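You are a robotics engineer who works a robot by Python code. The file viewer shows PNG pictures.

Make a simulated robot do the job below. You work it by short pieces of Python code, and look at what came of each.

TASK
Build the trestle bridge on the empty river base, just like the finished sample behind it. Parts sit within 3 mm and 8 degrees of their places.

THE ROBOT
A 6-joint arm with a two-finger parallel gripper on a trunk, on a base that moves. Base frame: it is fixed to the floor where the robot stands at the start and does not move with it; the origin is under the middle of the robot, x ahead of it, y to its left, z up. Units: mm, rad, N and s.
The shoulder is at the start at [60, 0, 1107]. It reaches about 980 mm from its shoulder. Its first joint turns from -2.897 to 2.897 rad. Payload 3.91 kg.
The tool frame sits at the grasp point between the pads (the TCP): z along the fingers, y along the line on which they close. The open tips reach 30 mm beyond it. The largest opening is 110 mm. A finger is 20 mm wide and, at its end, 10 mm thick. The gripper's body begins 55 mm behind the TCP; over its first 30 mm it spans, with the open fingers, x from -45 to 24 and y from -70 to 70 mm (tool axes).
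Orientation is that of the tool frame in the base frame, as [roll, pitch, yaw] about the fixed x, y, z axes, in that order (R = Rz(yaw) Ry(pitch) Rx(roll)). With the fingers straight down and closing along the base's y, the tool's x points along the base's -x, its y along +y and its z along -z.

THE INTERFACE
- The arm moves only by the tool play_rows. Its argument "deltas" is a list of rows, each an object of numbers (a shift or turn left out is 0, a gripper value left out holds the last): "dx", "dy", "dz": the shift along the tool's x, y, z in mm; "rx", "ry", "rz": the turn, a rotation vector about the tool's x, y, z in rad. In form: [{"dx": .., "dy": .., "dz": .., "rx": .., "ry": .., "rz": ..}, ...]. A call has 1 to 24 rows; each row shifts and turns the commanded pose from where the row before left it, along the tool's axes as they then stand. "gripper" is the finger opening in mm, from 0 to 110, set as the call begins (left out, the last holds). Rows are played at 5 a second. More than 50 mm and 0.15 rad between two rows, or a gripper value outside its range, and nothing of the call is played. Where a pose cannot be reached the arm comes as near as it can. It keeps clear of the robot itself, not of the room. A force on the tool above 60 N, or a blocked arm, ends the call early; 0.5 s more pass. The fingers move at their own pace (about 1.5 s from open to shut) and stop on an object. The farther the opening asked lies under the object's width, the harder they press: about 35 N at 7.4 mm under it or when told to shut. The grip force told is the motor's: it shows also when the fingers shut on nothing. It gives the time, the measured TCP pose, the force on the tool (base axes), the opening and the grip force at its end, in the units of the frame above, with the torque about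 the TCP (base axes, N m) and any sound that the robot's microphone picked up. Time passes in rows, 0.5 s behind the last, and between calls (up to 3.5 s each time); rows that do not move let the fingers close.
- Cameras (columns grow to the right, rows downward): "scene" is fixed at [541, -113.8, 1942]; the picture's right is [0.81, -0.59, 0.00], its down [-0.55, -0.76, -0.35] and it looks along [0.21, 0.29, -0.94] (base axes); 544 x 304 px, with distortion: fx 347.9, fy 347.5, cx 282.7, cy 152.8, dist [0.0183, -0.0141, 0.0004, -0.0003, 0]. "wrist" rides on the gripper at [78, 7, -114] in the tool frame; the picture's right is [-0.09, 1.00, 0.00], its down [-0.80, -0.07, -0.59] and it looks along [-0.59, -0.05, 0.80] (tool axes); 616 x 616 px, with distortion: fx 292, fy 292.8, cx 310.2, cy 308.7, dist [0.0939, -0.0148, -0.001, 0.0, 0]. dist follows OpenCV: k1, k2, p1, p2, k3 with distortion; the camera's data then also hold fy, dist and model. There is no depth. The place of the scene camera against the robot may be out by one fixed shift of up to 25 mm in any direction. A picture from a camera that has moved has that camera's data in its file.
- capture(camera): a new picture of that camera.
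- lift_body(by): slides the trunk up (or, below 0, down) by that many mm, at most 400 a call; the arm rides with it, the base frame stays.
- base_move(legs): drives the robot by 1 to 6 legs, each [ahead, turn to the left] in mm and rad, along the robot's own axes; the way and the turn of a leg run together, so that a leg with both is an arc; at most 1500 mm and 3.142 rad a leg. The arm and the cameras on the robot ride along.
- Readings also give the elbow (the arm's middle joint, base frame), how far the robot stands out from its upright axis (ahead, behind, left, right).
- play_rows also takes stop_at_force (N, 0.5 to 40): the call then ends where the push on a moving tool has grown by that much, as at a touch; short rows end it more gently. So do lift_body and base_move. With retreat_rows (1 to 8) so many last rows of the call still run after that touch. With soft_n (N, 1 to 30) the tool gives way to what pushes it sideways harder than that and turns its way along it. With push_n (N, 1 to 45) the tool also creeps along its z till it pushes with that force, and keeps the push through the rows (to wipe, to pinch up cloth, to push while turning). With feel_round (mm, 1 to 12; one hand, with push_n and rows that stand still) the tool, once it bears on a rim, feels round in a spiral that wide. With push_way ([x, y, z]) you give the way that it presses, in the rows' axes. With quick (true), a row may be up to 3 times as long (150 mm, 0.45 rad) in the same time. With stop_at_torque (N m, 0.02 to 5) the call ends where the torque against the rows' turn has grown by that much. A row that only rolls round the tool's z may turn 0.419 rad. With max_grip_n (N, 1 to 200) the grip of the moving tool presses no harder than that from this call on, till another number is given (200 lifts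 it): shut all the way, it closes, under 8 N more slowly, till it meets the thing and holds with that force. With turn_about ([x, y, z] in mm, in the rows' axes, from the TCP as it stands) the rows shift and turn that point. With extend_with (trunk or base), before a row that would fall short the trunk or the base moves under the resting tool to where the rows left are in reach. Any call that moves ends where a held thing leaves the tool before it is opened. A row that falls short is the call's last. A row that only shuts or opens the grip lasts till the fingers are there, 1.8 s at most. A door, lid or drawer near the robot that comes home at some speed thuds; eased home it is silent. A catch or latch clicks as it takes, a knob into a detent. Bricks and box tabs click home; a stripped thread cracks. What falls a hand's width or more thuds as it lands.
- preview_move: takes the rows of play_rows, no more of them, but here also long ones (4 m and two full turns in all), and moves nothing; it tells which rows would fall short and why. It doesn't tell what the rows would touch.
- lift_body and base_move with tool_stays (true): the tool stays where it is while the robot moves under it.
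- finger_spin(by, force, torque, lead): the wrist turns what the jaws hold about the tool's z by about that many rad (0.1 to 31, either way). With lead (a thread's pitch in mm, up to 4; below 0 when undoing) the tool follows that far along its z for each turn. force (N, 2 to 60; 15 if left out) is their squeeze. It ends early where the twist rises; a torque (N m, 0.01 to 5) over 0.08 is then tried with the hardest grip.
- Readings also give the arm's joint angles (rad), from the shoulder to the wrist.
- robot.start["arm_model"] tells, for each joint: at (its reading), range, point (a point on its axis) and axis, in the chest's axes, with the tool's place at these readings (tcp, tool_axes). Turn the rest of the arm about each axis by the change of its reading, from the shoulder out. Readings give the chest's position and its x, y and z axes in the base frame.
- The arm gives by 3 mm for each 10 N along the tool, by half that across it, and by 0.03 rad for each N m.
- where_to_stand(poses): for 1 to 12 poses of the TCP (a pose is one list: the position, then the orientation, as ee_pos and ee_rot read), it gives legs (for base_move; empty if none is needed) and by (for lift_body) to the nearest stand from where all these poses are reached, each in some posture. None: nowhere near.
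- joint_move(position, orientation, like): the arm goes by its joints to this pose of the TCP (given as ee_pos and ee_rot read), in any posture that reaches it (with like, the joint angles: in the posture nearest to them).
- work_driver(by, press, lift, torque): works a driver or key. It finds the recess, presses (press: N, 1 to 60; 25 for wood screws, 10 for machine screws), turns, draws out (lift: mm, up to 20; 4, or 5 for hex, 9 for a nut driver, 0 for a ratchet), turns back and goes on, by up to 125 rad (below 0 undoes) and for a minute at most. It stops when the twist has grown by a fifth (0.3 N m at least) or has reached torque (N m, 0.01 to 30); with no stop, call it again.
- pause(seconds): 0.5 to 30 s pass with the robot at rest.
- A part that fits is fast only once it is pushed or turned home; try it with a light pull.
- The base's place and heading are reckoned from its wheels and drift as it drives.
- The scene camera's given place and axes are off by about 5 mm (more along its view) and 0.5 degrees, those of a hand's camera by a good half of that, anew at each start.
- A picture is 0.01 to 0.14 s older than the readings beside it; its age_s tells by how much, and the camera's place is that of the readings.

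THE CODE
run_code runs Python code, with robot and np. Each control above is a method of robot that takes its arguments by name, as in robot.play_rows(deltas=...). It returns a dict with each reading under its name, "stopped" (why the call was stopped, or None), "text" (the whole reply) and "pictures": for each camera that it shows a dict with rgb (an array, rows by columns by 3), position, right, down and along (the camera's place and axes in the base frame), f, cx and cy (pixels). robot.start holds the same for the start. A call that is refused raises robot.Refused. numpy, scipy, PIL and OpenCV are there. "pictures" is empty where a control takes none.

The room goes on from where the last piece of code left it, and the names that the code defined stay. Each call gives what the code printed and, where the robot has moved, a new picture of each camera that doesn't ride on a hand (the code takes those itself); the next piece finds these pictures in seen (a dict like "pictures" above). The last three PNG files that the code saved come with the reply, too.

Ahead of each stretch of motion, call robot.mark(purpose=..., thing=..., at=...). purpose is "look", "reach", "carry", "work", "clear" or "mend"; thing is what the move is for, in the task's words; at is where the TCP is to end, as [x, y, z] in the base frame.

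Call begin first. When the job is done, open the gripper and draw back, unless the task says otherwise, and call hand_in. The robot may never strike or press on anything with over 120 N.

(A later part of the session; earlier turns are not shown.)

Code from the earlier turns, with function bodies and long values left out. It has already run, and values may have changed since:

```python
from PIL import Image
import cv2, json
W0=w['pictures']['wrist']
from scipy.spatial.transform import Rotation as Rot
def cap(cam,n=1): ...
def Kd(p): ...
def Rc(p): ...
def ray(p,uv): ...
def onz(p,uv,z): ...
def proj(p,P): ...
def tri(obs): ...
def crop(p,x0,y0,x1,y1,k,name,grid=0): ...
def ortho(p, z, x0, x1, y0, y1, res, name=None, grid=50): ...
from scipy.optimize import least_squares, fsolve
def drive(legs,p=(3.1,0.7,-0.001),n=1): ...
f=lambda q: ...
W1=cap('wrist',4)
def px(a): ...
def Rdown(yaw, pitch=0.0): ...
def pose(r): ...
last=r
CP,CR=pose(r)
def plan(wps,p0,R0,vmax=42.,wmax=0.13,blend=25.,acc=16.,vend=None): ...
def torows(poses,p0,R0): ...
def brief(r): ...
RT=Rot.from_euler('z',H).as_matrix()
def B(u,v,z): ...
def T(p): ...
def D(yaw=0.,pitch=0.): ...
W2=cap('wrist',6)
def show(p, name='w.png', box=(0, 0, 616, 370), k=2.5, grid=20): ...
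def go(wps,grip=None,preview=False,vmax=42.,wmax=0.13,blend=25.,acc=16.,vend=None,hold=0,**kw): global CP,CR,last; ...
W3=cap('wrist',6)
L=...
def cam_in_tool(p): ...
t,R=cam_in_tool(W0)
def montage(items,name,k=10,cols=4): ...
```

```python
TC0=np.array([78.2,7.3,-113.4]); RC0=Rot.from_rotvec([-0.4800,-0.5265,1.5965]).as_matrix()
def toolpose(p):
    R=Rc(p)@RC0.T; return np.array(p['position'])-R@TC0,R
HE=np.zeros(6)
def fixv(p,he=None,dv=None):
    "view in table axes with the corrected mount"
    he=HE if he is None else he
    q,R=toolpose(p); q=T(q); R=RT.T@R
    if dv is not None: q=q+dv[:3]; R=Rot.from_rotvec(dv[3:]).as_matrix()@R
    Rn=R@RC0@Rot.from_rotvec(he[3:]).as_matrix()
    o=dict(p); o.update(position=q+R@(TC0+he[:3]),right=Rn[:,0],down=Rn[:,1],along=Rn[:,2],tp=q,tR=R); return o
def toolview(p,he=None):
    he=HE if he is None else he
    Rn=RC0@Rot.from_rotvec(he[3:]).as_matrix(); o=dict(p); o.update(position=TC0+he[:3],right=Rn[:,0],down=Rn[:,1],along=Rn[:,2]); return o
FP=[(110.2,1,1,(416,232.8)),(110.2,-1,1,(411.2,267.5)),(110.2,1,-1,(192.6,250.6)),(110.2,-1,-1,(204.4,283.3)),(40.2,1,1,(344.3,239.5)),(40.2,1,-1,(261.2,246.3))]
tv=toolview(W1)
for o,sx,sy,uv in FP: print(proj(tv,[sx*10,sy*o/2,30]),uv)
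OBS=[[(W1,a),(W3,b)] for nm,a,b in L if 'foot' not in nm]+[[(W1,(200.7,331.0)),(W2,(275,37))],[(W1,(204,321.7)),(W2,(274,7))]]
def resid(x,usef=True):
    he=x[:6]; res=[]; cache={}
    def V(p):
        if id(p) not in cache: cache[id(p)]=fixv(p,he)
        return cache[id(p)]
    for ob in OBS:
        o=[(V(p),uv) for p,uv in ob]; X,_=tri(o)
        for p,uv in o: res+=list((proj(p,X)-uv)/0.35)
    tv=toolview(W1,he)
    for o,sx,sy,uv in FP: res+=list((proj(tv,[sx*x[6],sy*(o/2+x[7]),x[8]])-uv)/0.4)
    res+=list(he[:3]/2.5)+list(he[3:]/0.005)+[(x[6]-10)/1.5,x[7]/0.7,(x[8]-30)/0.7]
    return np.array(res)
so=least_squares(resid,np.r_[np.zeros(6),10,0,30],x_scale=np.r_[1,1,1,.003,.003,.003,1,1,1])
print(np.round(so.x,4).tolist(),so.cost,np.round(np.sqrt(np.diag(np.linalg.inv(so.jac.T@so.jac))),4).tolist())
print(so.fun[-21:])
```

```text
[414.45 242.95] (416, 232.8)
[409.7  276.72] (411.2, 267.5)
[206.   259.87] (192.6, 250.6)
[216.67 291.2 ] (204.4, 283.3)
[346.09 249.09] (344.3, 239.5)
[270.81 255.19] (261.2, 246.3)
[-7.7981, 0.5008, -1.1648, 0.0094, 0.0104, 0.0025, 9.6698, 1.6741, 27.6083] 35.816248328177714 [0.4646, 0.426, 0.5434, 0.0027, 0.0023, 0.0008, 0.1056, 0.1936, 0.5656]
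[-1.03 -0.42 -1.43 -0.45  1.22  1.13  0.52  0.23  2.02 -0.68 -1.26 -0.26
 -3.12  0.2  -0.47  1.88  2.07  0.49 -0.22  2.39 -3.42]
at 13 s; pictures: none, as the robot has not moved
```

```python
def resid(x,usef=True):
    he=x[:6]; res=[]; cache={}
    def V(p):
        if id(p) not in cache: cache[id(p)]=fixv(p,he)
        return cache[id(p)]
    for ob in OBS:
        o=[(V(p),uv) for p,uv in ob]; X,_=tri(o)
        for p,uv in o: res+=list((proj(p,X)-uv)/0.35)
    tv=toolview(W1,he)
    for o,sx,sy,uv in FP: res+=list((proj(tv,[sx*x[6],sy*(o/2+x[7]),x[8]])-uv)/(0.4 if usef else 400))
    res+=list((RC0.T@he[:3])/[3,3,10])+list(he[3:]/0.006)+[(x[6]-10)/1.5,x[7]/1.,(x[8]-30)/0.3]
    return np.array(res)
for uf in (False,True):
    so=least_squares(resid,np.r_[np.zeros(6),10,0,30],x_scale=np.r_[1,1,1,.003,.003,.003,1,1,1],args=(uf,))
    print(np.round(so.x,4).tolist(),so.cost,np.round(np.sqrt(np.diag(np.linalg.inv(so.jac.T@so.jac))),4).tolist())
    print(so.fun[-29:]); print(RC0.T@so.x[:3])
HE=so.x[:6].copy()
for nm,a,b in L:
    X,e=tri([(fixv(W1),a),(fixv(W3),b)]); print(nm,X,e)
```

```text
[0.4448, 0.3074, -3.6707, 0.0036, 0.0015, 0.0053, 10.0006, 0.0005, 30.0] 8.328060536939796 [3.532, 3.0041, 0.6851, 0.0042, 0.004, 0.0012, 1.4998, 0.9999, 0.3]
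[-0.14 -0.2   0.45  0.74  0.16  0.2  -0.5  -0.81 -0.01  0.02 -0.01  0.02
  0.04  0.02  0.03  0.02 -0.    0.02  0.02  0.02  0.09  0.6  -0.32  0.6
  0.26  0.89  0.    0.    0.  ]
[ 0.26  1.8  -3.23]
[-7.8834, -0.2136, -0.3778, 0.0131, 0.0147, 0.0017, 9.7008, 1.9272, 29.4528] 36.068257155100156 [0.4984, 0.4467, 0.5202, 0.0029, 0.0024, 0.0008, 0.1058, 0.1869, 0.2876]
[ 0.37  0.51 -1.06 -1.77  0.31  0.38 -0.9  -1.45 -1.36  0.05 -1.89 -0.2
  1.44  0.63  0.35 -0.13  3.04 -0.63 -1.55 -0.45  0.16  2.19  0.44  2.18
  2.44  0.28 -0.2   1.93 -1.82]
[0.48 6.56 4.37]
sNR [706.61  78.69 902.92] [array([ 0.2, -0.3]), array([-0.3,  0.3])]
sFR [766.1   79.13 902.36] [array([-0. ,  0.1]), array([ 0.1, -0.1])]
riverNR [665.08  25.69 888.58] [array([ 0., -0.]), array([-0.,  0.])]
riverFR [809.36  27.04 887.22] [array([ 0.1, -0.1]), array([-0.1,  0.1])]
abut top NL [671.09 -22.51 966.41] [array([ 0.2, -0.5]), array([-0.4,  0.5])]
abut top NR [671.41 -53.03 965.86] [array([ 0.1, -0.3]), array([-0.2,  0.3])]
seat [670.69  -3.81 941.57] [array([ 0.1, -0.2]), array([-0.1,  0.2])]
road NL [686.96 -24.18 967.69] [array([ 0.1, -0.3]), array([-0.3,  0.3])]
road NR [687.19 -50.7  967.21] [array([-0. ,  0.1]), array([ 0.1, -0.1])]
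pile1 top [ 685.75 -108.85  912.4 ] [array([ 0. , -0.1]), array([-0.1,  0.1])]
pile2 top [ 686.23 -158.82  912.08] [array([-0.1,  0.1]), array([ 0.1, -0.1])]
pile3 top [ 686.86 -208.34  911.88] [array([ 0.2, -0.1]), array([-0.1,  0.2])]
pile1 tip [ 685.55 -108.61  923.27] [array([-0.1,  0.1]), array([ 0.1, -0.1])]
pile2 tip [ 685.89 -158.04  923.83] [array([ 0. , -0.1]), array([-0. ,  0.1])]
ring1 [ 685.78 -108.72  880.89] [array([-0.1,  0.2]), array([ 0.1, -0.2])]
ring2 [ 686.19 -158.68  880.77] [array([-0.2,  0.3]), array([ 0.2, -0.3])]
post1 top [ 750.68 -118.48  915.96] [array([ 0., -0.]), array([-0.,  0.])]
post3 top [ 751.76 -242.19  914.1 ] [array([-0.1,  0. ]), array([ 0.1, -0.1])]
post1 tip [ 751.48 -118.59  924.1 ] [array([-0.,  0.]), array([ 0., -0.])]
post1 foot [ 750.39 -118.52  873.2 ] [array([ 0.5, -0.6]), array([-0.5,  0.7])]
plank hole [837.06 134.34 881.67] [array([ 0.1, -0.1]), array([-0.1,  0.1])]
plank corner [821.95 160.53 882.99] [array([-0.1,  0.1]), array([ 0.1, -0.1])]
peg [ 804.31 -279.83  911.12] [array([-0.3,  0.1]), array([ 0.3, -0.2])]
at 13 s; pictures: none, as the robot has not moved
```

```python
go([(B(683.5,-110.5,968),D())],grip=34,hold=1)
W4=cap('wrist',1); W4['r']=last
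print(cam_in_tool(W4)[0])
show(W4,'a.png',(20,130,400,345),4,10)
show(W4,'b.png',(340,130,616,345),5,10)
```

```text
t 14.1 pos [691.7, -1.0, 967.2] rot [3.141, 0.004, -2.989] F [0.7, 0.4, -0.2] T [0.0, -0.01, 0.02] open 34.1 grip 0.1 stop None
    ["joints allow a turn about the tool's z of: [3.84, -2.094]"]
    T [ 682.93 -109.82  967.2 ] err [-0.57  0.68 -0.8 ] [0.0006, -0.004, -0.0054]
[  77.36    7.28 -113.01]
at 14 s; pictures: scene, a.png, b.png
```

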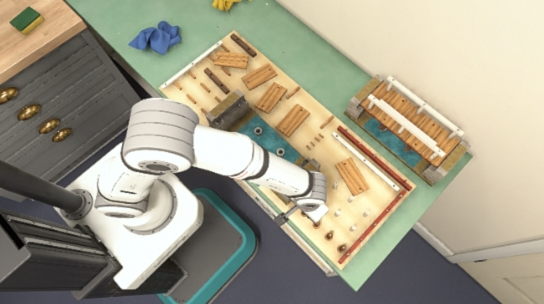

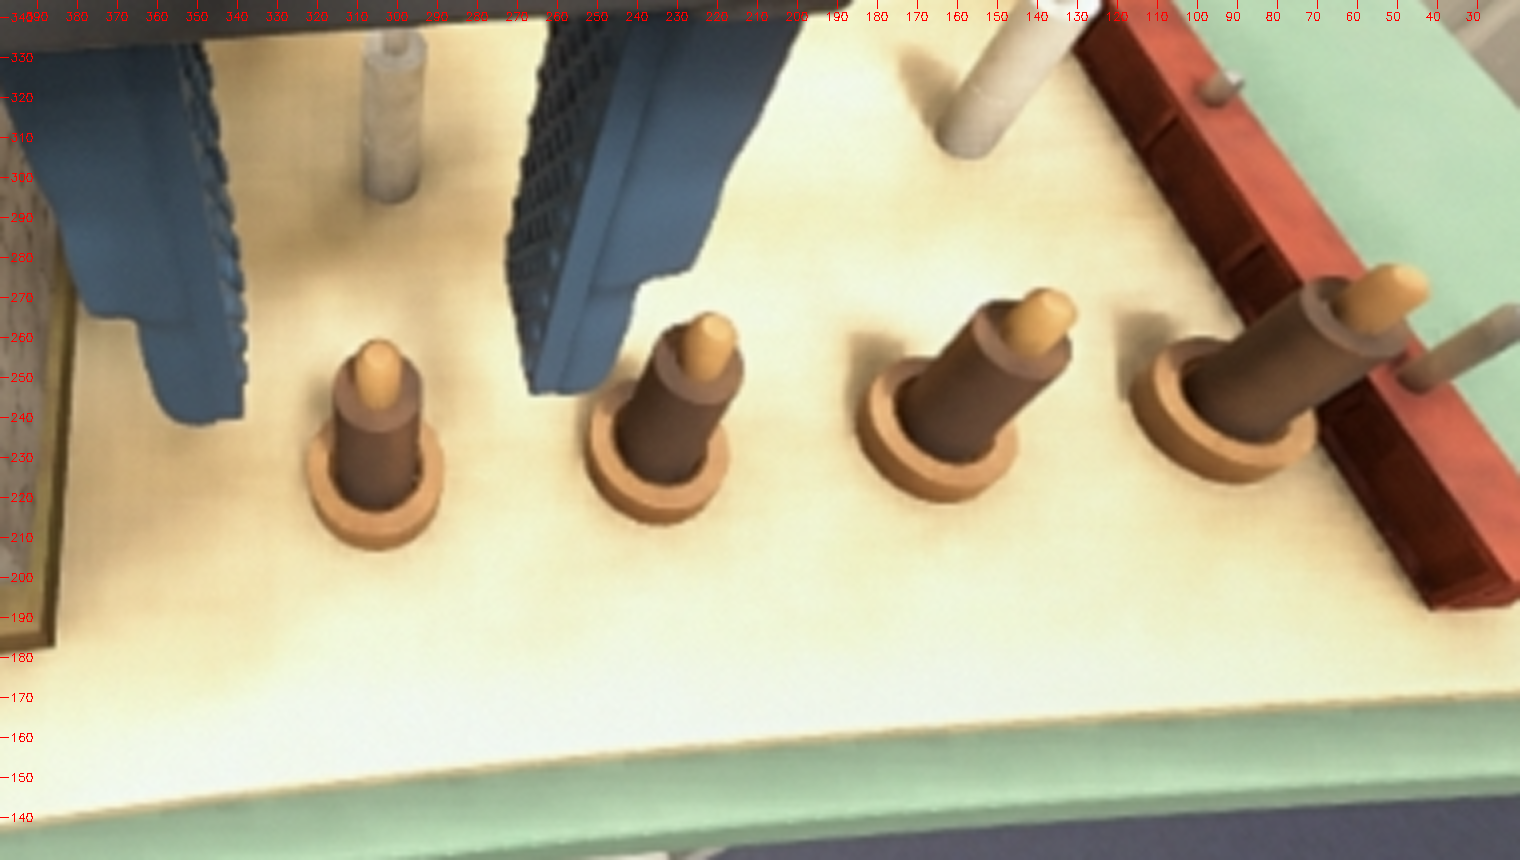

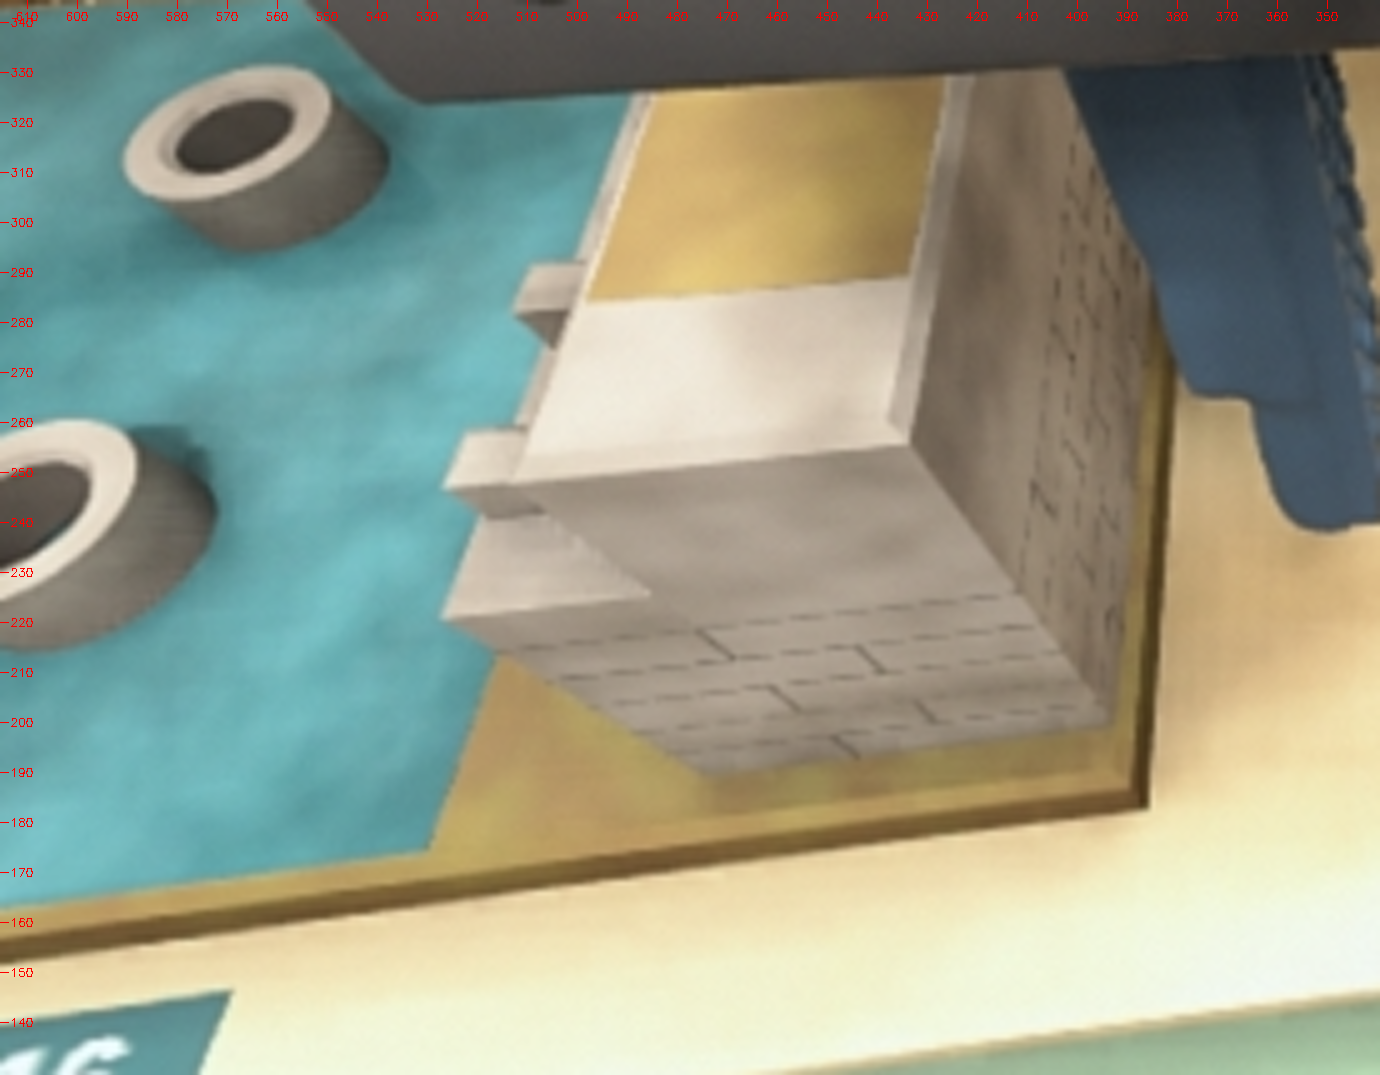

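```python
PT={nm:[(W1,a),(W3,b)] for nm,a,b in L if 'foot' not in nm and 'tip' not in nm}
PT['farpeg tip']=[(W1,(200.7,331.0)),(W2,(275,37))]; PT['farpeg base']=[(W1,(204,321.7)),(W2,(274,7))]
for nm,uv in {'sFR':(570,317.8),'riverNR':(529.7,174.5),'abut top NL':(513.8,247.3),'abut top NR':(433.3,255.3),'seat':(527,220.8),'road NL':(498.3,283.8),'road NR':(433.7,289.2),'pile1 top':(304.8,246.5),'pile2 top':(224.8,253.2),'pile3 top':(143.8,259.2),'ring1':(305.3,227.5),'ring2':(234.3,233),'post1 top':(300.6,333)}.items(): PT[nm].append((W4,uv))
PT['basecorner']=[(W3,(369.5,161.3)),(W4,(385.5,182.8))]
PT['label']=[(W1,(326.2,17.2)),(W3,(510.8,132.3)),(W4,(569,146.5))]
PT['str corner']=[(W3,(96.3,169.8)),(W4,(41,192))]
FP+= [(34.1,1,1,(338,240)),(34.1,1,-1,(267,245.7))]
SAMEZ=[('sNR','sFR'),('riverNR','riverFR'),('pile1 top','pile2 top'),('pile2 top','pile3 top'),('post1 top','post3 top'),('abut top NL','abut top NR'),('ring1','ring2')]
VIEWS=[W1,W2,W3,W4]
def ba(usef=True,sv=(0.3,0.0007),tpri=(3,3,8),show_=True):
    nv=len(VIEWS)
    def resid(x,ret=False):
        he=x[:6]; res=[]; cache={id(p):fixv(p,he,x[10+6*i:16+6*i]) for i,p in enumerate(VIEWS)}; XX={}
        for nm,ob in PT.items():
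            o=[(cache[id(p)],uv) for p,uv in ob]; X,e=tri(o); XX[nm]=X,e
            for p,uv in o: res+=list((proj(p,X)-uv)/0.35)
        if ret: return XX
        for a,b in SAMEZ: res.append((XX[a][0][2]-XX[b][0][2])/0.4)
        tv=toolview(W1,he)
        for o,sx,sy,uv in FP: res+=list((proj(tv,[sx*x[6]+x[9],sy*(o/2+x[7]),x[8]])-uv)/(0.5 if usef else 400))
        res+=list((RC0.T@he[:3])/tpri)+list(he[3:]/0.006)+[(x[6]-10)/1.5,x[7]/1.5,(x[8]-30)/FPRI[0],x[9]/FPRI[1]]
        res+=list((x[10:].reshape(-1,6)/np.r_[[sv[0]]*3,[sv[1]]*3]).ravel())
        return np.array(res)
    so=least_squares(resid,np.r_[np.zeros(6),10,0,30,0,np.zeros(6*nv)],x_scale=np.r_[1,1,1,.003,.003,.003,1,1,1,1,np.tile([.3,.3,.3,.001,.001,.001],nv)])
    print(np.round(so.x[:10],4).tolist(),so.cost,'\n sd',np.round(np.sqrt(np.diag(np.linalg.inv(so.jac.T@so.jac)))[:10],4).tolist())
    if show_: print(so.x[10:].reshape(-1,6)*[1,1,1,1000,1000,1000])
    return so.x,resid(so.x,True)
FPRI=[0.3,0.3]
x,XX=ba(False); x,XX=ba(True)
FPRI=[8,8]
x,XX=ba(True)
for k_,v in XX.items(): print(k_,v)
```

```text
[-1.0681, 0.0765, -1.8527, -0.0008, -0.0012, 0.0035, 10.0008, 0.0012, 30.0, 0.0001] 24.019611519539644 
 sd [3.4936, 2.9978, 1.4048, 0.0022, 0.0028, 0.0021, 1.4997, 1.4997, 0.3, 0.3]
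[[-0.06  0.18 -0.11  0.09 -0.61 -0.39]
 [-0.03 -0.03  0.   -0.04  0.04  0.  ]
 [ 0.36 -0.1   0.09  0.07  0.13 -0.36]
 [-0.27 -0.04  0.02 -0.09  0.44  0.67]]
[-7.1656, 1.8527, 2.8883, 0.0002, 0.0034, -0.0015, 9.6194, 1.2744, 29.7903, 0.0279] 33.23757224664311 
 sd [0.5068, 0.3762, 0.6629, 0.002, 0.0021, 0.0013, 0.1231, 0.1874, 0.2934, 0.2989]
[[-0.24  0.62  0.13  0.25 -0.63 -0.3 ]
 [-0.36 -0.25 -0.16 -0.22  0.33 -0.01]
 [ 0.63 -0.22  0.12  0.03 -0.04 -0.34]
 [-0.03 -0.15 -0.09 -0.1   0.39  0.63]]
[-2.7371, 2.0402, -0.7747, 0.0003, 0.0014, 0.0008, 9.5593, 0.9793, 25.0206, 5.0454] 26.57386708467558 
 sd [3.1666, 0.3818, 1.2091, 0.002, 0.0022, 0.0014, 0.1232, 0.2027, 1.369, 3.2016]
[[-0.2   0.3  -0.12  0.16 -0.47 -0.53]
 [-0.04 -0.03 -0.01 -0.04  0.05  0.  ]
 [ 0.46 -0.17  0.1   0.06  0.03 -0.37]
 [-0.22 -0.09  0.02 -0.1   0.42  0.67]]
sNR (array([705.87,  76.99, 902.63]), [array([ 0.1, -0.2]), array([-0.2,  0.2])])
sFR (array([765.34,  77.02, 902.71]), [array([-0.1,  0.1]), array([ 0.2, -0.1]), array([-0.1,  0.1])])
riverNR (array([664.2 ,  24.09, 888.66]), [array([-0.1,  0.2]), array([0., 0.]), array([ 0.2, -0.3])])
riverFR (array([808.39,  24.41, 888.74]), [array([ 0.1, -0.1]), array([-0.1,  0.1])])
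abut top NL (array([668.71, -23.1 , 967.18]), [array([ 0.2, -0.5]), array([-0.1,  0.2]), array([-0.5,  0.4])])
abut top NR (array([668.87, -53.66, 966.92]), [array([ 0.1, -0.2]), array([-0.2,  0.1]), array([0.1, 0.1])])
seat (array([668.84,  -4.75, 942.32]), [array([-0. , -0.1]), array([0.2, 0.1]), array([-0.3, -0.1])])
road NL (array([684.61, -24.94, 968.72]), [array([ 0. , -0.2]), array([-0.1,  0.3]), array([-0. , -0.1])])
road NR (array([684.67, -51.46, 968.64]), [array([-0.2,  0.3]), array([ 0.1, -0. ]), array([ 0.2, -0.3])])
pile1 top (array([ 683.41, -110.16,  914.37]), [array([ 0., -0.]), array([-0.2, -0. ]), array([0.2, 0. ])])
pile2 top (array([ 683.46, -159.81,  914.84]), [array([0.1, 0.1]), array([ 0.1, -0.2]), array([-0.3,  0.2])])
pile3 top (array([ 683.72, -209.44,  914.87]), [array([ 0.5, -0.1]), array([-0.2, -0.1]), array([-0.2,  0.4])])
ring1 (array([ 683.82, -110.36,  882.92]), [array([-0.1,  0.2]), array([ 0.1, -0.3]), array([0.1, 0.1])])
ring2 (array([ 683.78, -160.38,  882.92]), [array([-0. ,  0.3]), array([ 0.1, -0.6]), array([0. , 0.5])])
post1 top (array([ 748.01, -120.  ,  919.4 ]), [array([-0. , -0.1]), array([0.1, 0.2]), array([-0. , -0.2])])
post3 top (array([ 748.18, -243.45,  918.8 ]), [array([-0.,  0.]), array([ 0., -0.])])
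plank hole (array([837.15, 131.56, 881.94]), [array([ 0.1, -0.1]), array([-0.1,  0.1])])
plank corner (array([822.24, 157.91, 882.74]), [array([-0.1,  0.1]), array([ 0.2, -0.1])])
peg (array([ 800.4 , -281.51,  916.81]), [array([-0.2,  0.1]), array([ 0.2, -0.1])])
farpeg tip (array([ 965.61, -140.35,  919.06]), [array([-0., -0.]), array([0.1, 0.2])])
farpeg base (array([ 962.69, -139.83,  901.72]), [array([0. , 0.1]), array([-0.1, -0.2])])
basecorner (array([662.24, -55.39, 875.17]), [array([-0.2,  0.3]), array([ 0.3, -0.3])])
label (array([655.37,  49.12, 875.2 ]), [array([-0.1,  0.3]), array([-0. , -0.1]), array([ 0.3, -0.3])])
str corner (array([ 650.81, -274.65,  878.07]), [array([-0., -0.]), array([0., 0.])])
at 14 s; pictures: none, as the robot has not moved
```

```python
FPRI=[0.3,0.3]
x,XX=ba(True,show_=False); HE=x[:6].copy()
for k_ in ('sNR','sFR','riverNR','pile1 top','pile2 top','pile3 top','ring1','label','seat','abut top NL'): print(k_,XX[k_][0])
VW={}
def snap(nm=None,n=1):
    p=cap('wrist',n); p['r']=last; 
    if nm: VW[nm]=p
    f=fixv(p); q,R=f['tp'],f['tR']
    e=Rot.from_matrix(R@(RT.T@CR).T).as_rotvec()
    print('snap',nm,'tool',q,'yaw %.4f'%np.arctan2(-R[1,0],-R[0,0]),'err',q-T(CP),np.round(e,4).tolist())
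    return p
VW.update(W1=W1,W2=W2,W3=W3,W4=W4)
def Wp(u,v,z,yaw=0.,pitch=0.): return (B(u,v,z),D(yaw,pitch))
def grip(o,n=1,**kw):
    global last
    last=robot.play_rows(deltas=[{'dz':0.}]*n,gripper=float(o),**kw); brief(last); return last
go([Wp(687.3,-110.8,924.5)],acc=10)
p=snap('p1a'); show(p,'a.png',(230,200,380,345),6,10)
```

```text
[-7.1656, 1.8527, 2.8883, 0.0002, 0.0034, -0.0015, 9.6194, 1.2744, 29.7903, 0.0279] 33.23757224664311 
 sd [0.5068, 0.3762, 0.6629, 0.002, 0.0021, 0.0013, 0.1231, 0.1874, 0.2934, 0.2989]
sNR [710.23  77.49 898.49]
sFR [769.84  77.71 898.58]
riverNR [668.63  24.35 884.45]
pile1 top [ 688.33 -110.19  910.1 ]
pile2 top [ 688.54 -160.    910.52]
pile3 top [ 688.97 -209.79  910.5 ]
ring1 [ 688.74 -110.38  878.56]
label [659.7   49.41 870.98]
seat [673.36  -4.56 938.23]
abut top NL [673.29 -22.95 963.14]
t 15.2 pos [696.3, -0.5, 924.1] rot [3.141, 0.004, -2.989] F [0.6, 0.0, 0.3] T [-0.02, 0.0, 0.01] open 34.1 grip 0.1 stop None
    ["joints allow a turn about the tool's z of: [3.84, -2.094]"]
    T [ 687.55 -110.05  924.1 ] err [ 0.25  0.75 -0.4 ] [0.0006, -0.004, -0.0054]
snap p1a tool [ 688.21 -111.2   924.81] yaw -0.0050 err [ 0.91 -0.4   0.31] [0.0009, -0.0041, -0.005]
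at 15 s; pictures: scene, a.png
```

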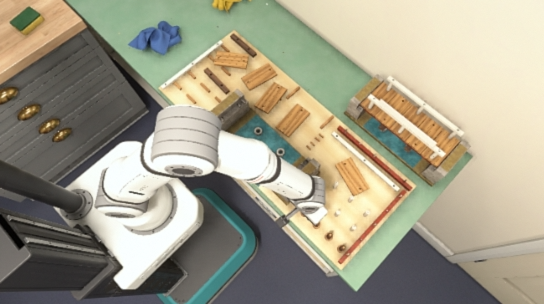

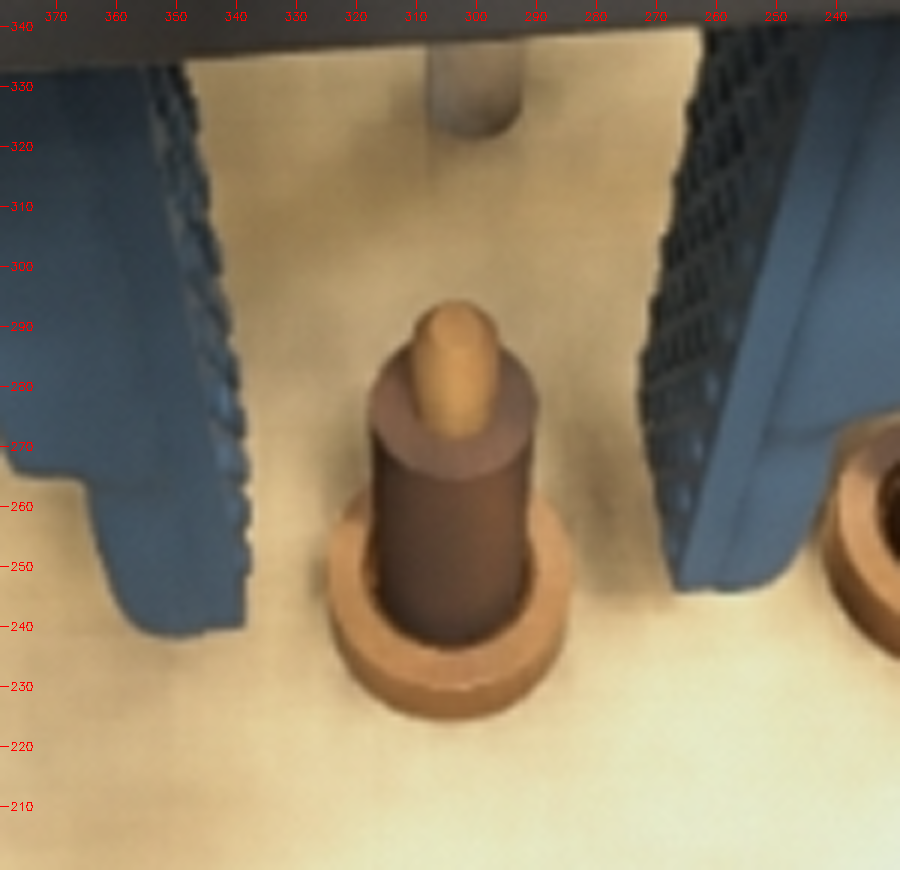

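```python
grip(7)
p=snap('p1b'); show(p,'a.png',(230,200,380,345),6,10)
print(onz(fixv(p),(303.7,277),910.1))
```

```text
t 16.4 pos [696.3, -0.5, 924.0] rot [3.141, 0.004, -2.989] F [-0.1, -0.1, 1.7] T [-0.02, 0.02, 0.0] open 12.5 grip 21.2 stop None
    ['mean force: [0.07, 0.23, 0.02]', "joints allow a turn about the tool's z of: [3.84, -2.094]"]
snap p1b tool [ 688.3  -111.12  924.69] yaw -0.0048 err [ 1.   -0.32  0.19] [0.0007, -0.0038, -0.0048]
[ 689.74 -111.29  910.1 ]
at 16 s; pictures: scene, a.png
```

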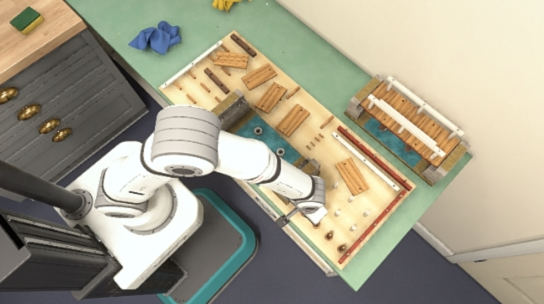

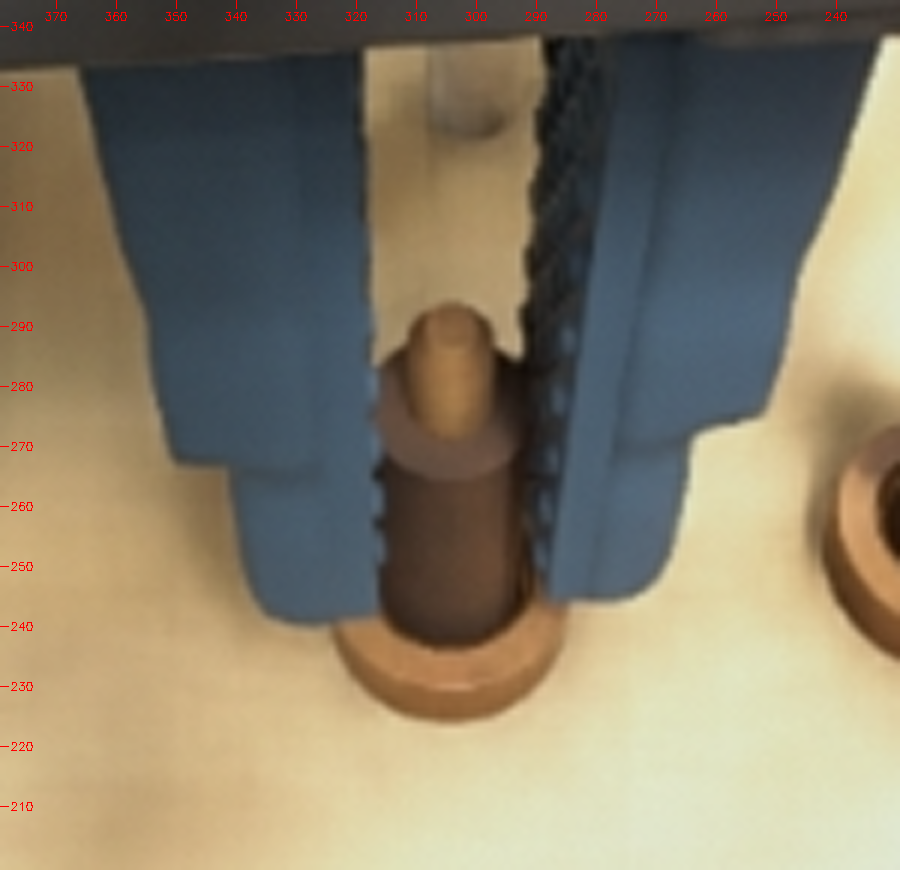

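```python
robot.mark(purpose='carry',thing='first pile into the far right socket',at=B(769,77.7,938).tolist())
go([Wp(687.3,-110.8,1000),Wp(700,-85,1040),Wp(750,25,1040),Wp(769,77.5,1000),Wp(769,77.5,963)],blend=20,vend=10)
p=snap('p1c'); show(p,'a.png',(230,130,400,330),6,10); show(p,'b.png')
```

```text
t 19.1 pos [747.6, 197.5, 962.6] rot [3.141, 0.004, -2.989] F [-0.2, 0.0, -0.2] T [0.01, -0.03, -0.03] open 12.5 grip 21.3 stop None
    ["joints allow a turn about the tool's z of: [3.316, -2.618]"]
    T [769.36  77.41 962.6 ] err [ 0.36 -0.09 -0.4 ] [0.0006, -0.004, -0.0054]
snap p1c tool [770.93  77.54 962.79] yaw -0.0054 err [ 1.93  0.04 -0.21] [-0.0014, -0.0035, -0.0054]
at 19 s; pictures: scene, a.png, b.png
```

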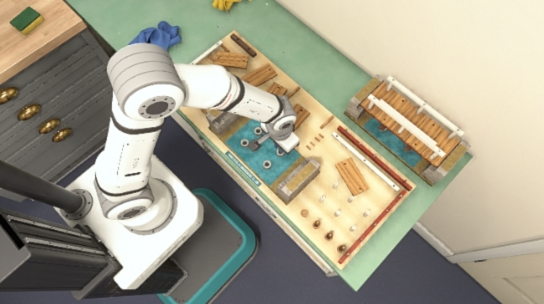

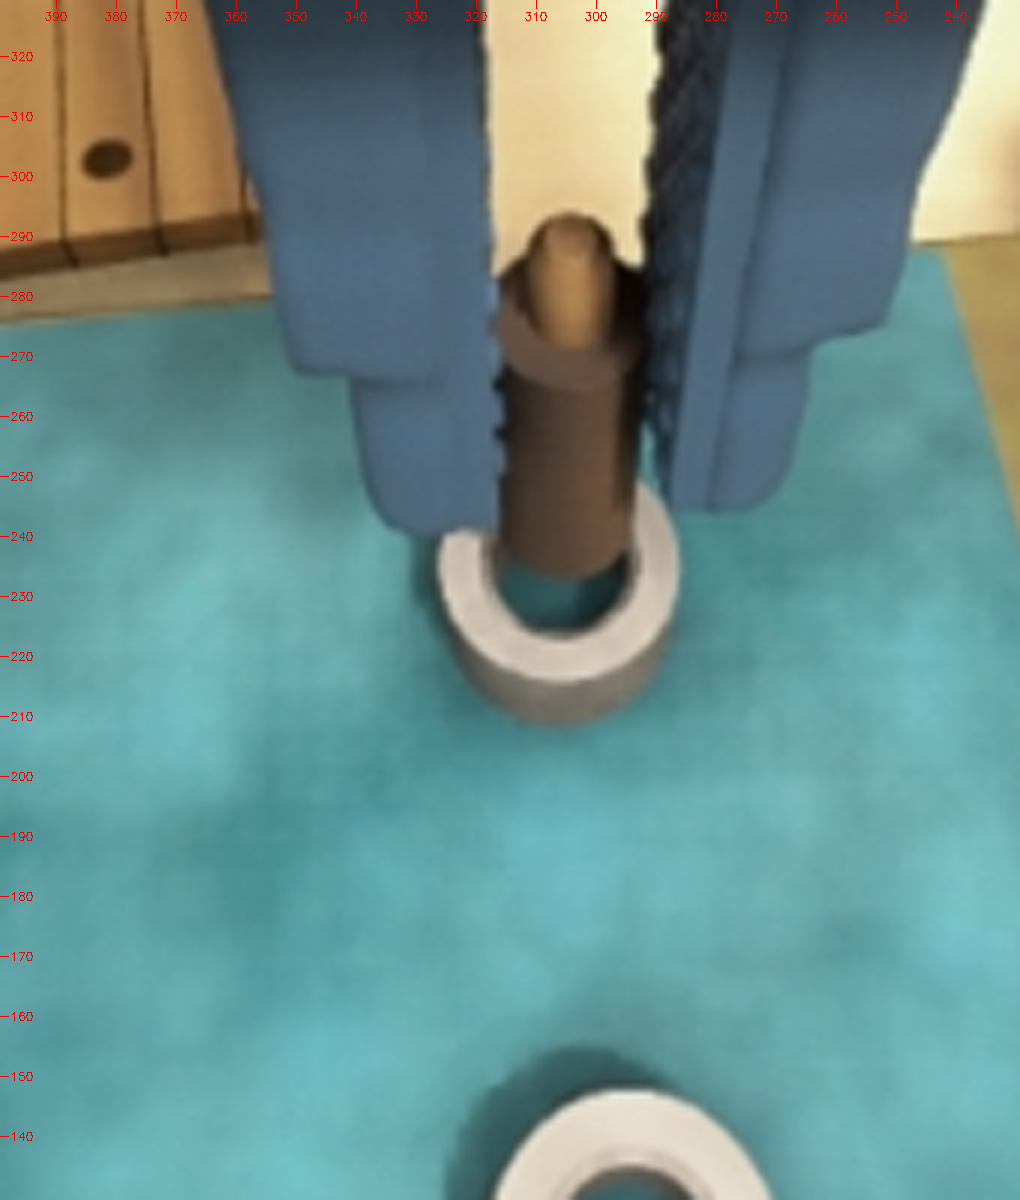

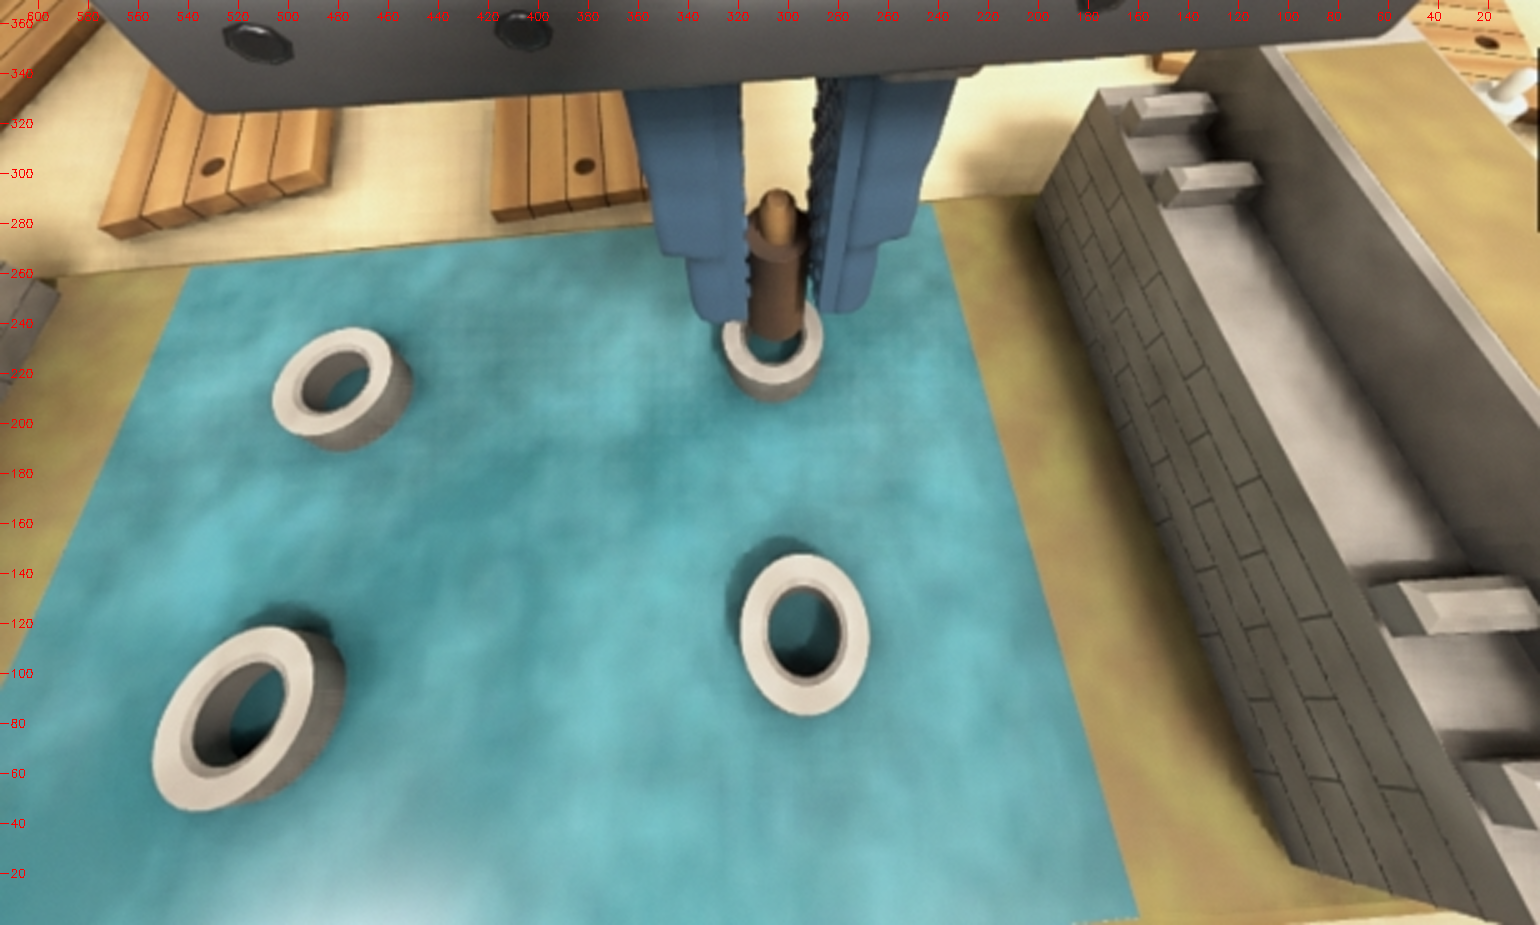

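```python
from scipy.ndimage import map_coordinates, gaussian_filter
def edges(f,P,N,rng=3.,sign=0,w=None,minq=4):
    """P: 3D points, N: 3D outward directions. finds the strongest edge along the picture normal. returns uv,ok"""
    im=f['rgb'].astype(np.float32)
    uv=proj(f,P).reshape(-1,2); t=np.gradient(uv,axis=0); n=np.c_[t[:,1],-t[:,0]]; n/=np.linalg.norm(n,axis=1)[:,None]+1e-9
    d=proj(f,P+N*0.5).reshape(-1,2)-uv; n*=np.sign((d*n).sum(1))[:,None]
    s=np.arange(-rng-1,rng+1.01,0.25); tt=np.c_[-n[:,1],n[:,0]]
    pr=0
    for o in(-0.6,0,0.6):
        xy=uv[:,None,:]+s[None,:,None]*n[:,None,:]+o*tt[:,None,:]
        pr=pr+np.stack([map_coordinates(im[...,c],[xy[...,1],xy[...,0]],order=3 if False else 1,mode='nearest') for c in range(3)],-1)/3
    g=(pr[:,6:]-pr[:,:-6])/1.5; sc=s[3:-3]
    if w is not None: G=g@np.array(w,float)
    elif sign: G=sign*g.mean(-1)
    else: G=np.linalg.norm(g,axis=-1)/1.7
    i=G.argmax(1); ok=(i>1)&(i<G.shape[1]-2)&(G.max(1)>minq)&(uv[:,0]>3)&(uv[:,0]<612)&(uv[:,1]>3)&(uv[:,1]<612)
    off=np.zeros(len(P))
    for j in range(len(P)):
        a=max(i[j]-4,0); b=min(i[j]+5,G.shape[1]); ww=np.maximum(G[j,a:b]-0.6*G[j,i[j]],0)+1e-9; off[j]=(ww*sc[a:b]).sum()/ww.sum()
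    return uv+off[:,None]*n,ok,n
DBG=[]
def circ(f,c,r,arc=(0,360),sign=0,w=None,rng=4.,fixr=False,minq=4,n=48):
    """horizontal circle at height c[2]; arc in degrees about z from +u"""
    c=np.array(c,float); a=np.radians(np.linspace(arc[0],arc[1],n)); N=np.c_[np.cos(a),np.sin(a),0*a]
    for it in range(4):
        uv,ok,_=edges(f,c+r*N,N,rng if it<2 else 2,sign,w,minq)
        if ok.sum()<6: return None
        Q=onz(f,uv[ok],c[2])[:,:2]
        fn=lambda x: np.linalg.norm(Q-x[:2],axis=1)-(r if fixr else x[2])
        so=least_squares(fn,np.r_[c[:2],r],loss='cauchy',f_scale=0.2); c[:2]=so.x[:2]
        if not fixr: r=so.x[2]
    DBG.append((uv[ok],proj(f,c+r*N)))
    return np.r_[c,r,np.median(np.abs(so.fun)),ok.mean()]
def dbg(p,name,box,k=6,pts=None):
    x0,y0,x1,y1=[int(b) for b in box]; x0=max(x0,0);y0=max(y0,0);x1=min(x1,616);y1=min(y1,616)
    show(p,name,(x0,y0,x1,y1),k,10 if k>3.5 else 20); im=np.array(Image.open(name)); h,w=im.shape[:2]
    m=lambda q:(int(w-1-(q[0]-x0+.5)*k+.5),int(h-1-(q[1]-y0+.5)*k+.5))
    for e,mod in DBG:
        mod=np.reshape(mod,(-1,2))
        for a,b in zip(mod[:-1],mod[1:]): cv2.line(im,m(a),m(b),(0,255,0),1)
        if len(mod)==1: cv2.drawMarker(im,m(mod[0]),(0,255,0),0,9)
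        for q in e: cv2.circle(im,m(q),1,(255,0,255),-1)
    DBG.clear(); Image.fromarray(im).save(name)
SOCK={'NR':[710.2,77.5],'FR':[769.8,77.7],'NL':[710,181.5],'FL':[770,181.5]}
for vn in('W1','W3','p1c'):
    f=fixv(VW[vn]); DBG.clear()
    for nm,c in SOCK.items():
        if vn=='W3' and 'L' in nm: continue
        print(vn,nm,circ(f,c+[898.5],13.,arc=(70,290) if (nm=='FR' and vn=='p1c') else (0,360),w=(-1,0,0)))
f=fixv(VW['p1c'])
print('inner',circ(f,SOCK['NR']+[897.3],7.5,sign=1))
print('pile foot',circ(f,list(f['tp'][:2])+[f['tp'][2]-53.7],7,arc=(125,235),w=(-1,0.5,0.5),fixr=True))
print('pile top',circ(f,list(f['tp'][:2]+[1,0])+[f['tp'][2]-14.6],7,arc=(125,235),sign=-1,fixr=True,minq=2))
dbg(VW['p1c'],'a.png',(250,70,380,300),5)
```

```text
W1 NR [710.9   76.82 898.5   12.55   0.05   1.  ]
W1 FR [770.87  77.11 898.5   12.57   0.03   1.  ]
W1 NL [710.41 180.9  898.5   12.55   0.03   1.  ]
W1 FL [770.39 181.16 898.5   12.58   0.05   1.  ]
W3 NR [709.9   77.59 898.5   12.49   0.03   1.  ]
W3 FR [769.69  77.85 898.5   12.51   0.05   1.  ]
p1c NR [712.35  77.82 898.5   12.51   0.02   1.  ]
p1c FR [772.35  78.05 898.5   12.53   0.03   1.  ]
p1c NL [711.9  181.77 898.5   12.49   0.02   1.  ]
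p1c FL [771.83 181.99 898.5   12.49   0.03   1.  ]
inner [712.38  77.82 897.3    7.19   0.02   1.  ]
pile foot [772.91  77.56 909.09   7.     0.04   1.  ]
pile top [772.53  77.59 948.19   7.     0.08   0.96]
at 19 s; pictures: a.png
```

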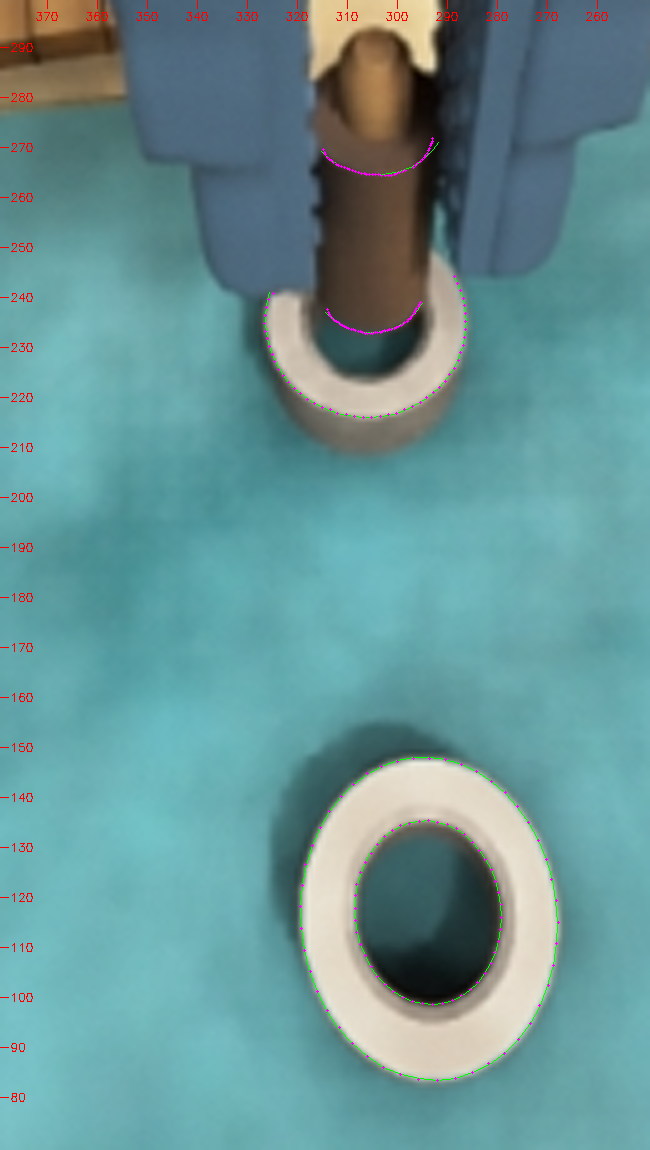

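```python
def rel(du=0,dv=0,dz=0,dyaw=0.,rv=None):
    R=Rot.from_rotvec(B(*rv)).as_matrix() if rv is not None else np.eye(3)
    return (CP+B(du,dv,dz),Rot.from_euler('z',dyaw).as_matrix()@R@CR)
go([rel(-0.5,0.5,-6),rel(-0.5,0.5,-26.5)],vmax=5,blend=2,acc=5,stop_at_force=8,hold=2)
p=snap('p1d'); show(p,'a.png',(250,190,380,320),6,10)
f=fixv(p); print(circ(f,SOCK['NR']+[898.5],12.5,w=(-1,0,0)),circ(f,[772,78,898.5],12.5,arc=(110,250),w=(-1,0,0)))
```

```text
t 21.1 pos [747.2, 198.1, 939.2] rot [-3.139, 0.006, -2.989] F [0.6, -0.5, 1.4] T [-0.03, 0.01, 0.03] open 12.5 grip 21.4 stop stopped in row 7: the force on the tool changed by as much as was asked; the commanded pose now lies on the row's line, as far along as the tool got
    ["joints allow a turn about the tool's z of: [3.316, -2.618]", "stopped in row 7: the force on the tool changed by as much as was asked; the commanded pose now lies on the row's line, as far along as the tool got"]
    T [769.06  78.07 939.2 ] err [0. 0. 0.] [0.0, 0.0, 0.0]
snap p1d tool [769.12  78.77 937.68] yaw -0.0061 err [ 0.06  0.7  -1.52] [0.0004, -0.0012, -0.0007]
[711.1   78.53 898.5   12.4    0.02   1.  ] [771.59  78.59 898.5   13.33   0.08   0.9 ]
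at 21 s; pictures: scene, a.png
```

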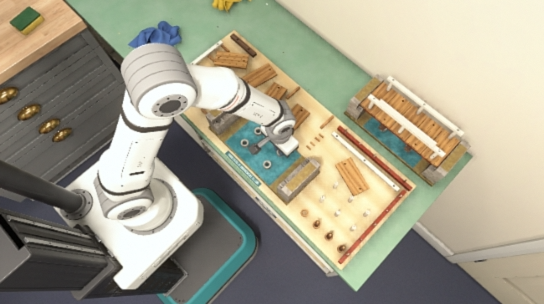

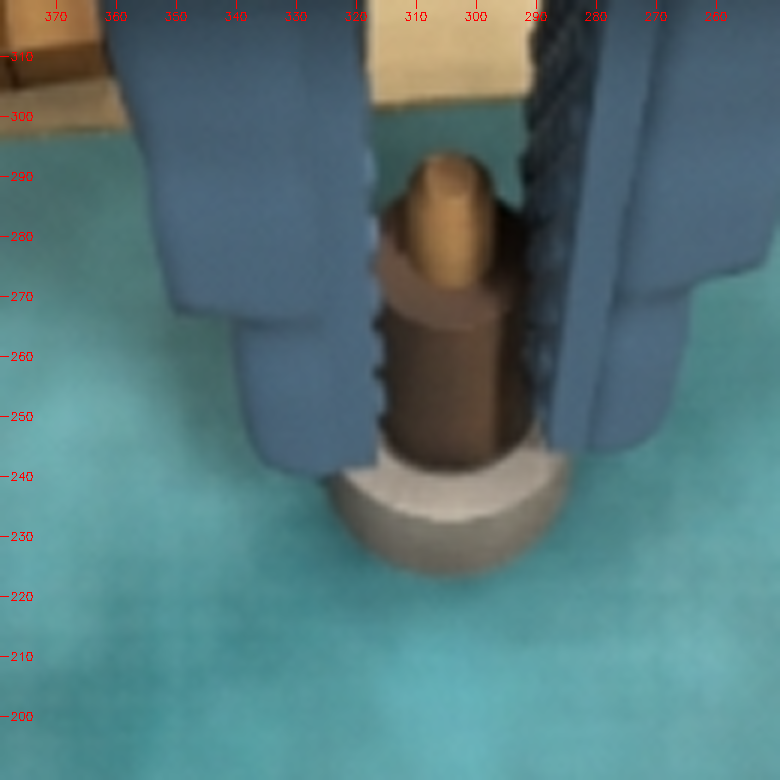

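```python
def toolpose_cam(p):
    R=Rc(p)@RC0.T; return np.array(p['position'])-R@TC0,R
def toolpose_ee(p): return pose(p['r'])
for tpf in (toolpose_cam,toolpose_ee):
    toolpose=tpf
    for vn in('W1','W3','p1c','p1d'):
        f=fixv(VW[vn]); print(vn,circ(f,[711,78,898.5],12.5,w=(-1,0,0)),f['tp'])
    for vn in('W3','W4','p1a'):
        f=fixv(VW[vn]); print(vn,'ring2',circ(f,[689,-160.3,878.5],12.,arc=(120,240),w=(-1,-1,-1),rng=2.5,fixr=True), 'top',circ(f,[689,-160.3,910.3],7.,arc=(110,250),sign=-1,rng=2.5,fixr=True,minq=2))
DBG.clear()
for vn,p in VW.items():
    print(vn,cam_in_tool(p)[0],np.round(Rot.from_matrix(RC0.T@cam_in_tool(p)[1]).as_rotvec()*1000,1),p['r']['chest position'],p['r']['robot x, y, heading'])
```

```text
W1 [710.9   76.82 898.5   12.55   0.05   1.  ] [ 771.28   25.58 1129.03]
W3 [709.9   77.59 898.5   12.49   0.03   1.  ] [ 683.31 -108.35 1028.66]
p1c [712.35  77.82 898.5   12.51   0.02   1.  ] [770.93  77.54 962.79]
p1d [711.1   78.53 898.5   12.4    0.02   1.  ] [769.12  78.77 937.68]
W3 ring2 [ 688.67 -159.69  878.5    12.      0.08    0.77] top [ 688.39 -159.57  910.3     7.      0.03    0.71]
W4 ring2 [ 689.63 -160.13  878.5    12.      0.07    0.85] top [ 689.25 -159.9   910.3     7.      0.04    0.71]
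p1a ring2 [ 690.59 -161.55  878.5    12.      0.07    0.83] top [ 690.25 -161.18  910.3     7.      0.04    0.71]
W1 [710.38  77.36 898.5   12.53   0.05   1.  ] [ 771.68   26.51 1128.6 ]
W3 [710.49  77.38 898.5   12.51   0.03   1.  ] [ 683.49 -108.8  1029.1 ]
p1c [710.8   77.83 898.5   12.49   0.02   1.  ] [769.36  77.41 962.6 ]
p1d [711.14  77.67 898.5   12.53   0.02   1.  ] [769.06  78.07 939.2 ]
W3 ring2 [ 688.96 -160.26  878.5    12.      0.08    0.81] top [ 688.69 -160.17  910.3     7.      0.03    0.71]
W4 ring2 [ 689.07 -160.45  878.5    12.      0.06    0.85] top [ 688.71 -160.23  910.3     7.      0.04    0.71]
p1a ring2 [ 689.63 -160.17  878.5    12.      0.08    0.83] top [ 689.19 -159.72  910.3     7.      0.04    0.71]
W1 [  79.05    6.36 -113.55] [-3.6  0.4  1.8] [276.1, 256.8, 1106.2] [278.7, 256.4, 0.192]
W2 [  76.86    6.16 -111.02] [-0.  -0.3  0.2] [275.8, 256.7, 1106.2] [278.7, 256.4, 0.193]
W3 [  78.37    7.64 -112.98] [ 0.3  0.8 -0.7] [275.6, 256.8, 1106.2] [278.8, 256.4, 0.193]
W4 [  77.36    7.28 -113.01] [ 1.   1.  -0.5] [275.6, 256.7, 1106.3] [278.7, 256.4, 0.193]
p1a [  77.53    6.09 -114.11] [-0.   0.5 -0.1] [275.8, 256.6, 1106.2] [278.7, 256.4, 0.193]
p1b [  77.42    6.18 -114.11] [ 0.2  0.4 -0.4] [275.6, 256.8, 1106.3] [278.7, 256.4, 0.193]
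p1c [  76.59    7.67 -113.6 ] [ 0.3 -1.6 -1.2] [275.9, 256.7, 1106.2] [278.7, 256.4, 0.193]
p1d [  78.29    8.01 -111.79] [-1.2  0.   0.8] [275.6, 256.8, 1106.2] [278.7, 256.4, 0.193]
at 21 s; pictures: none, as the robot has not moved
```

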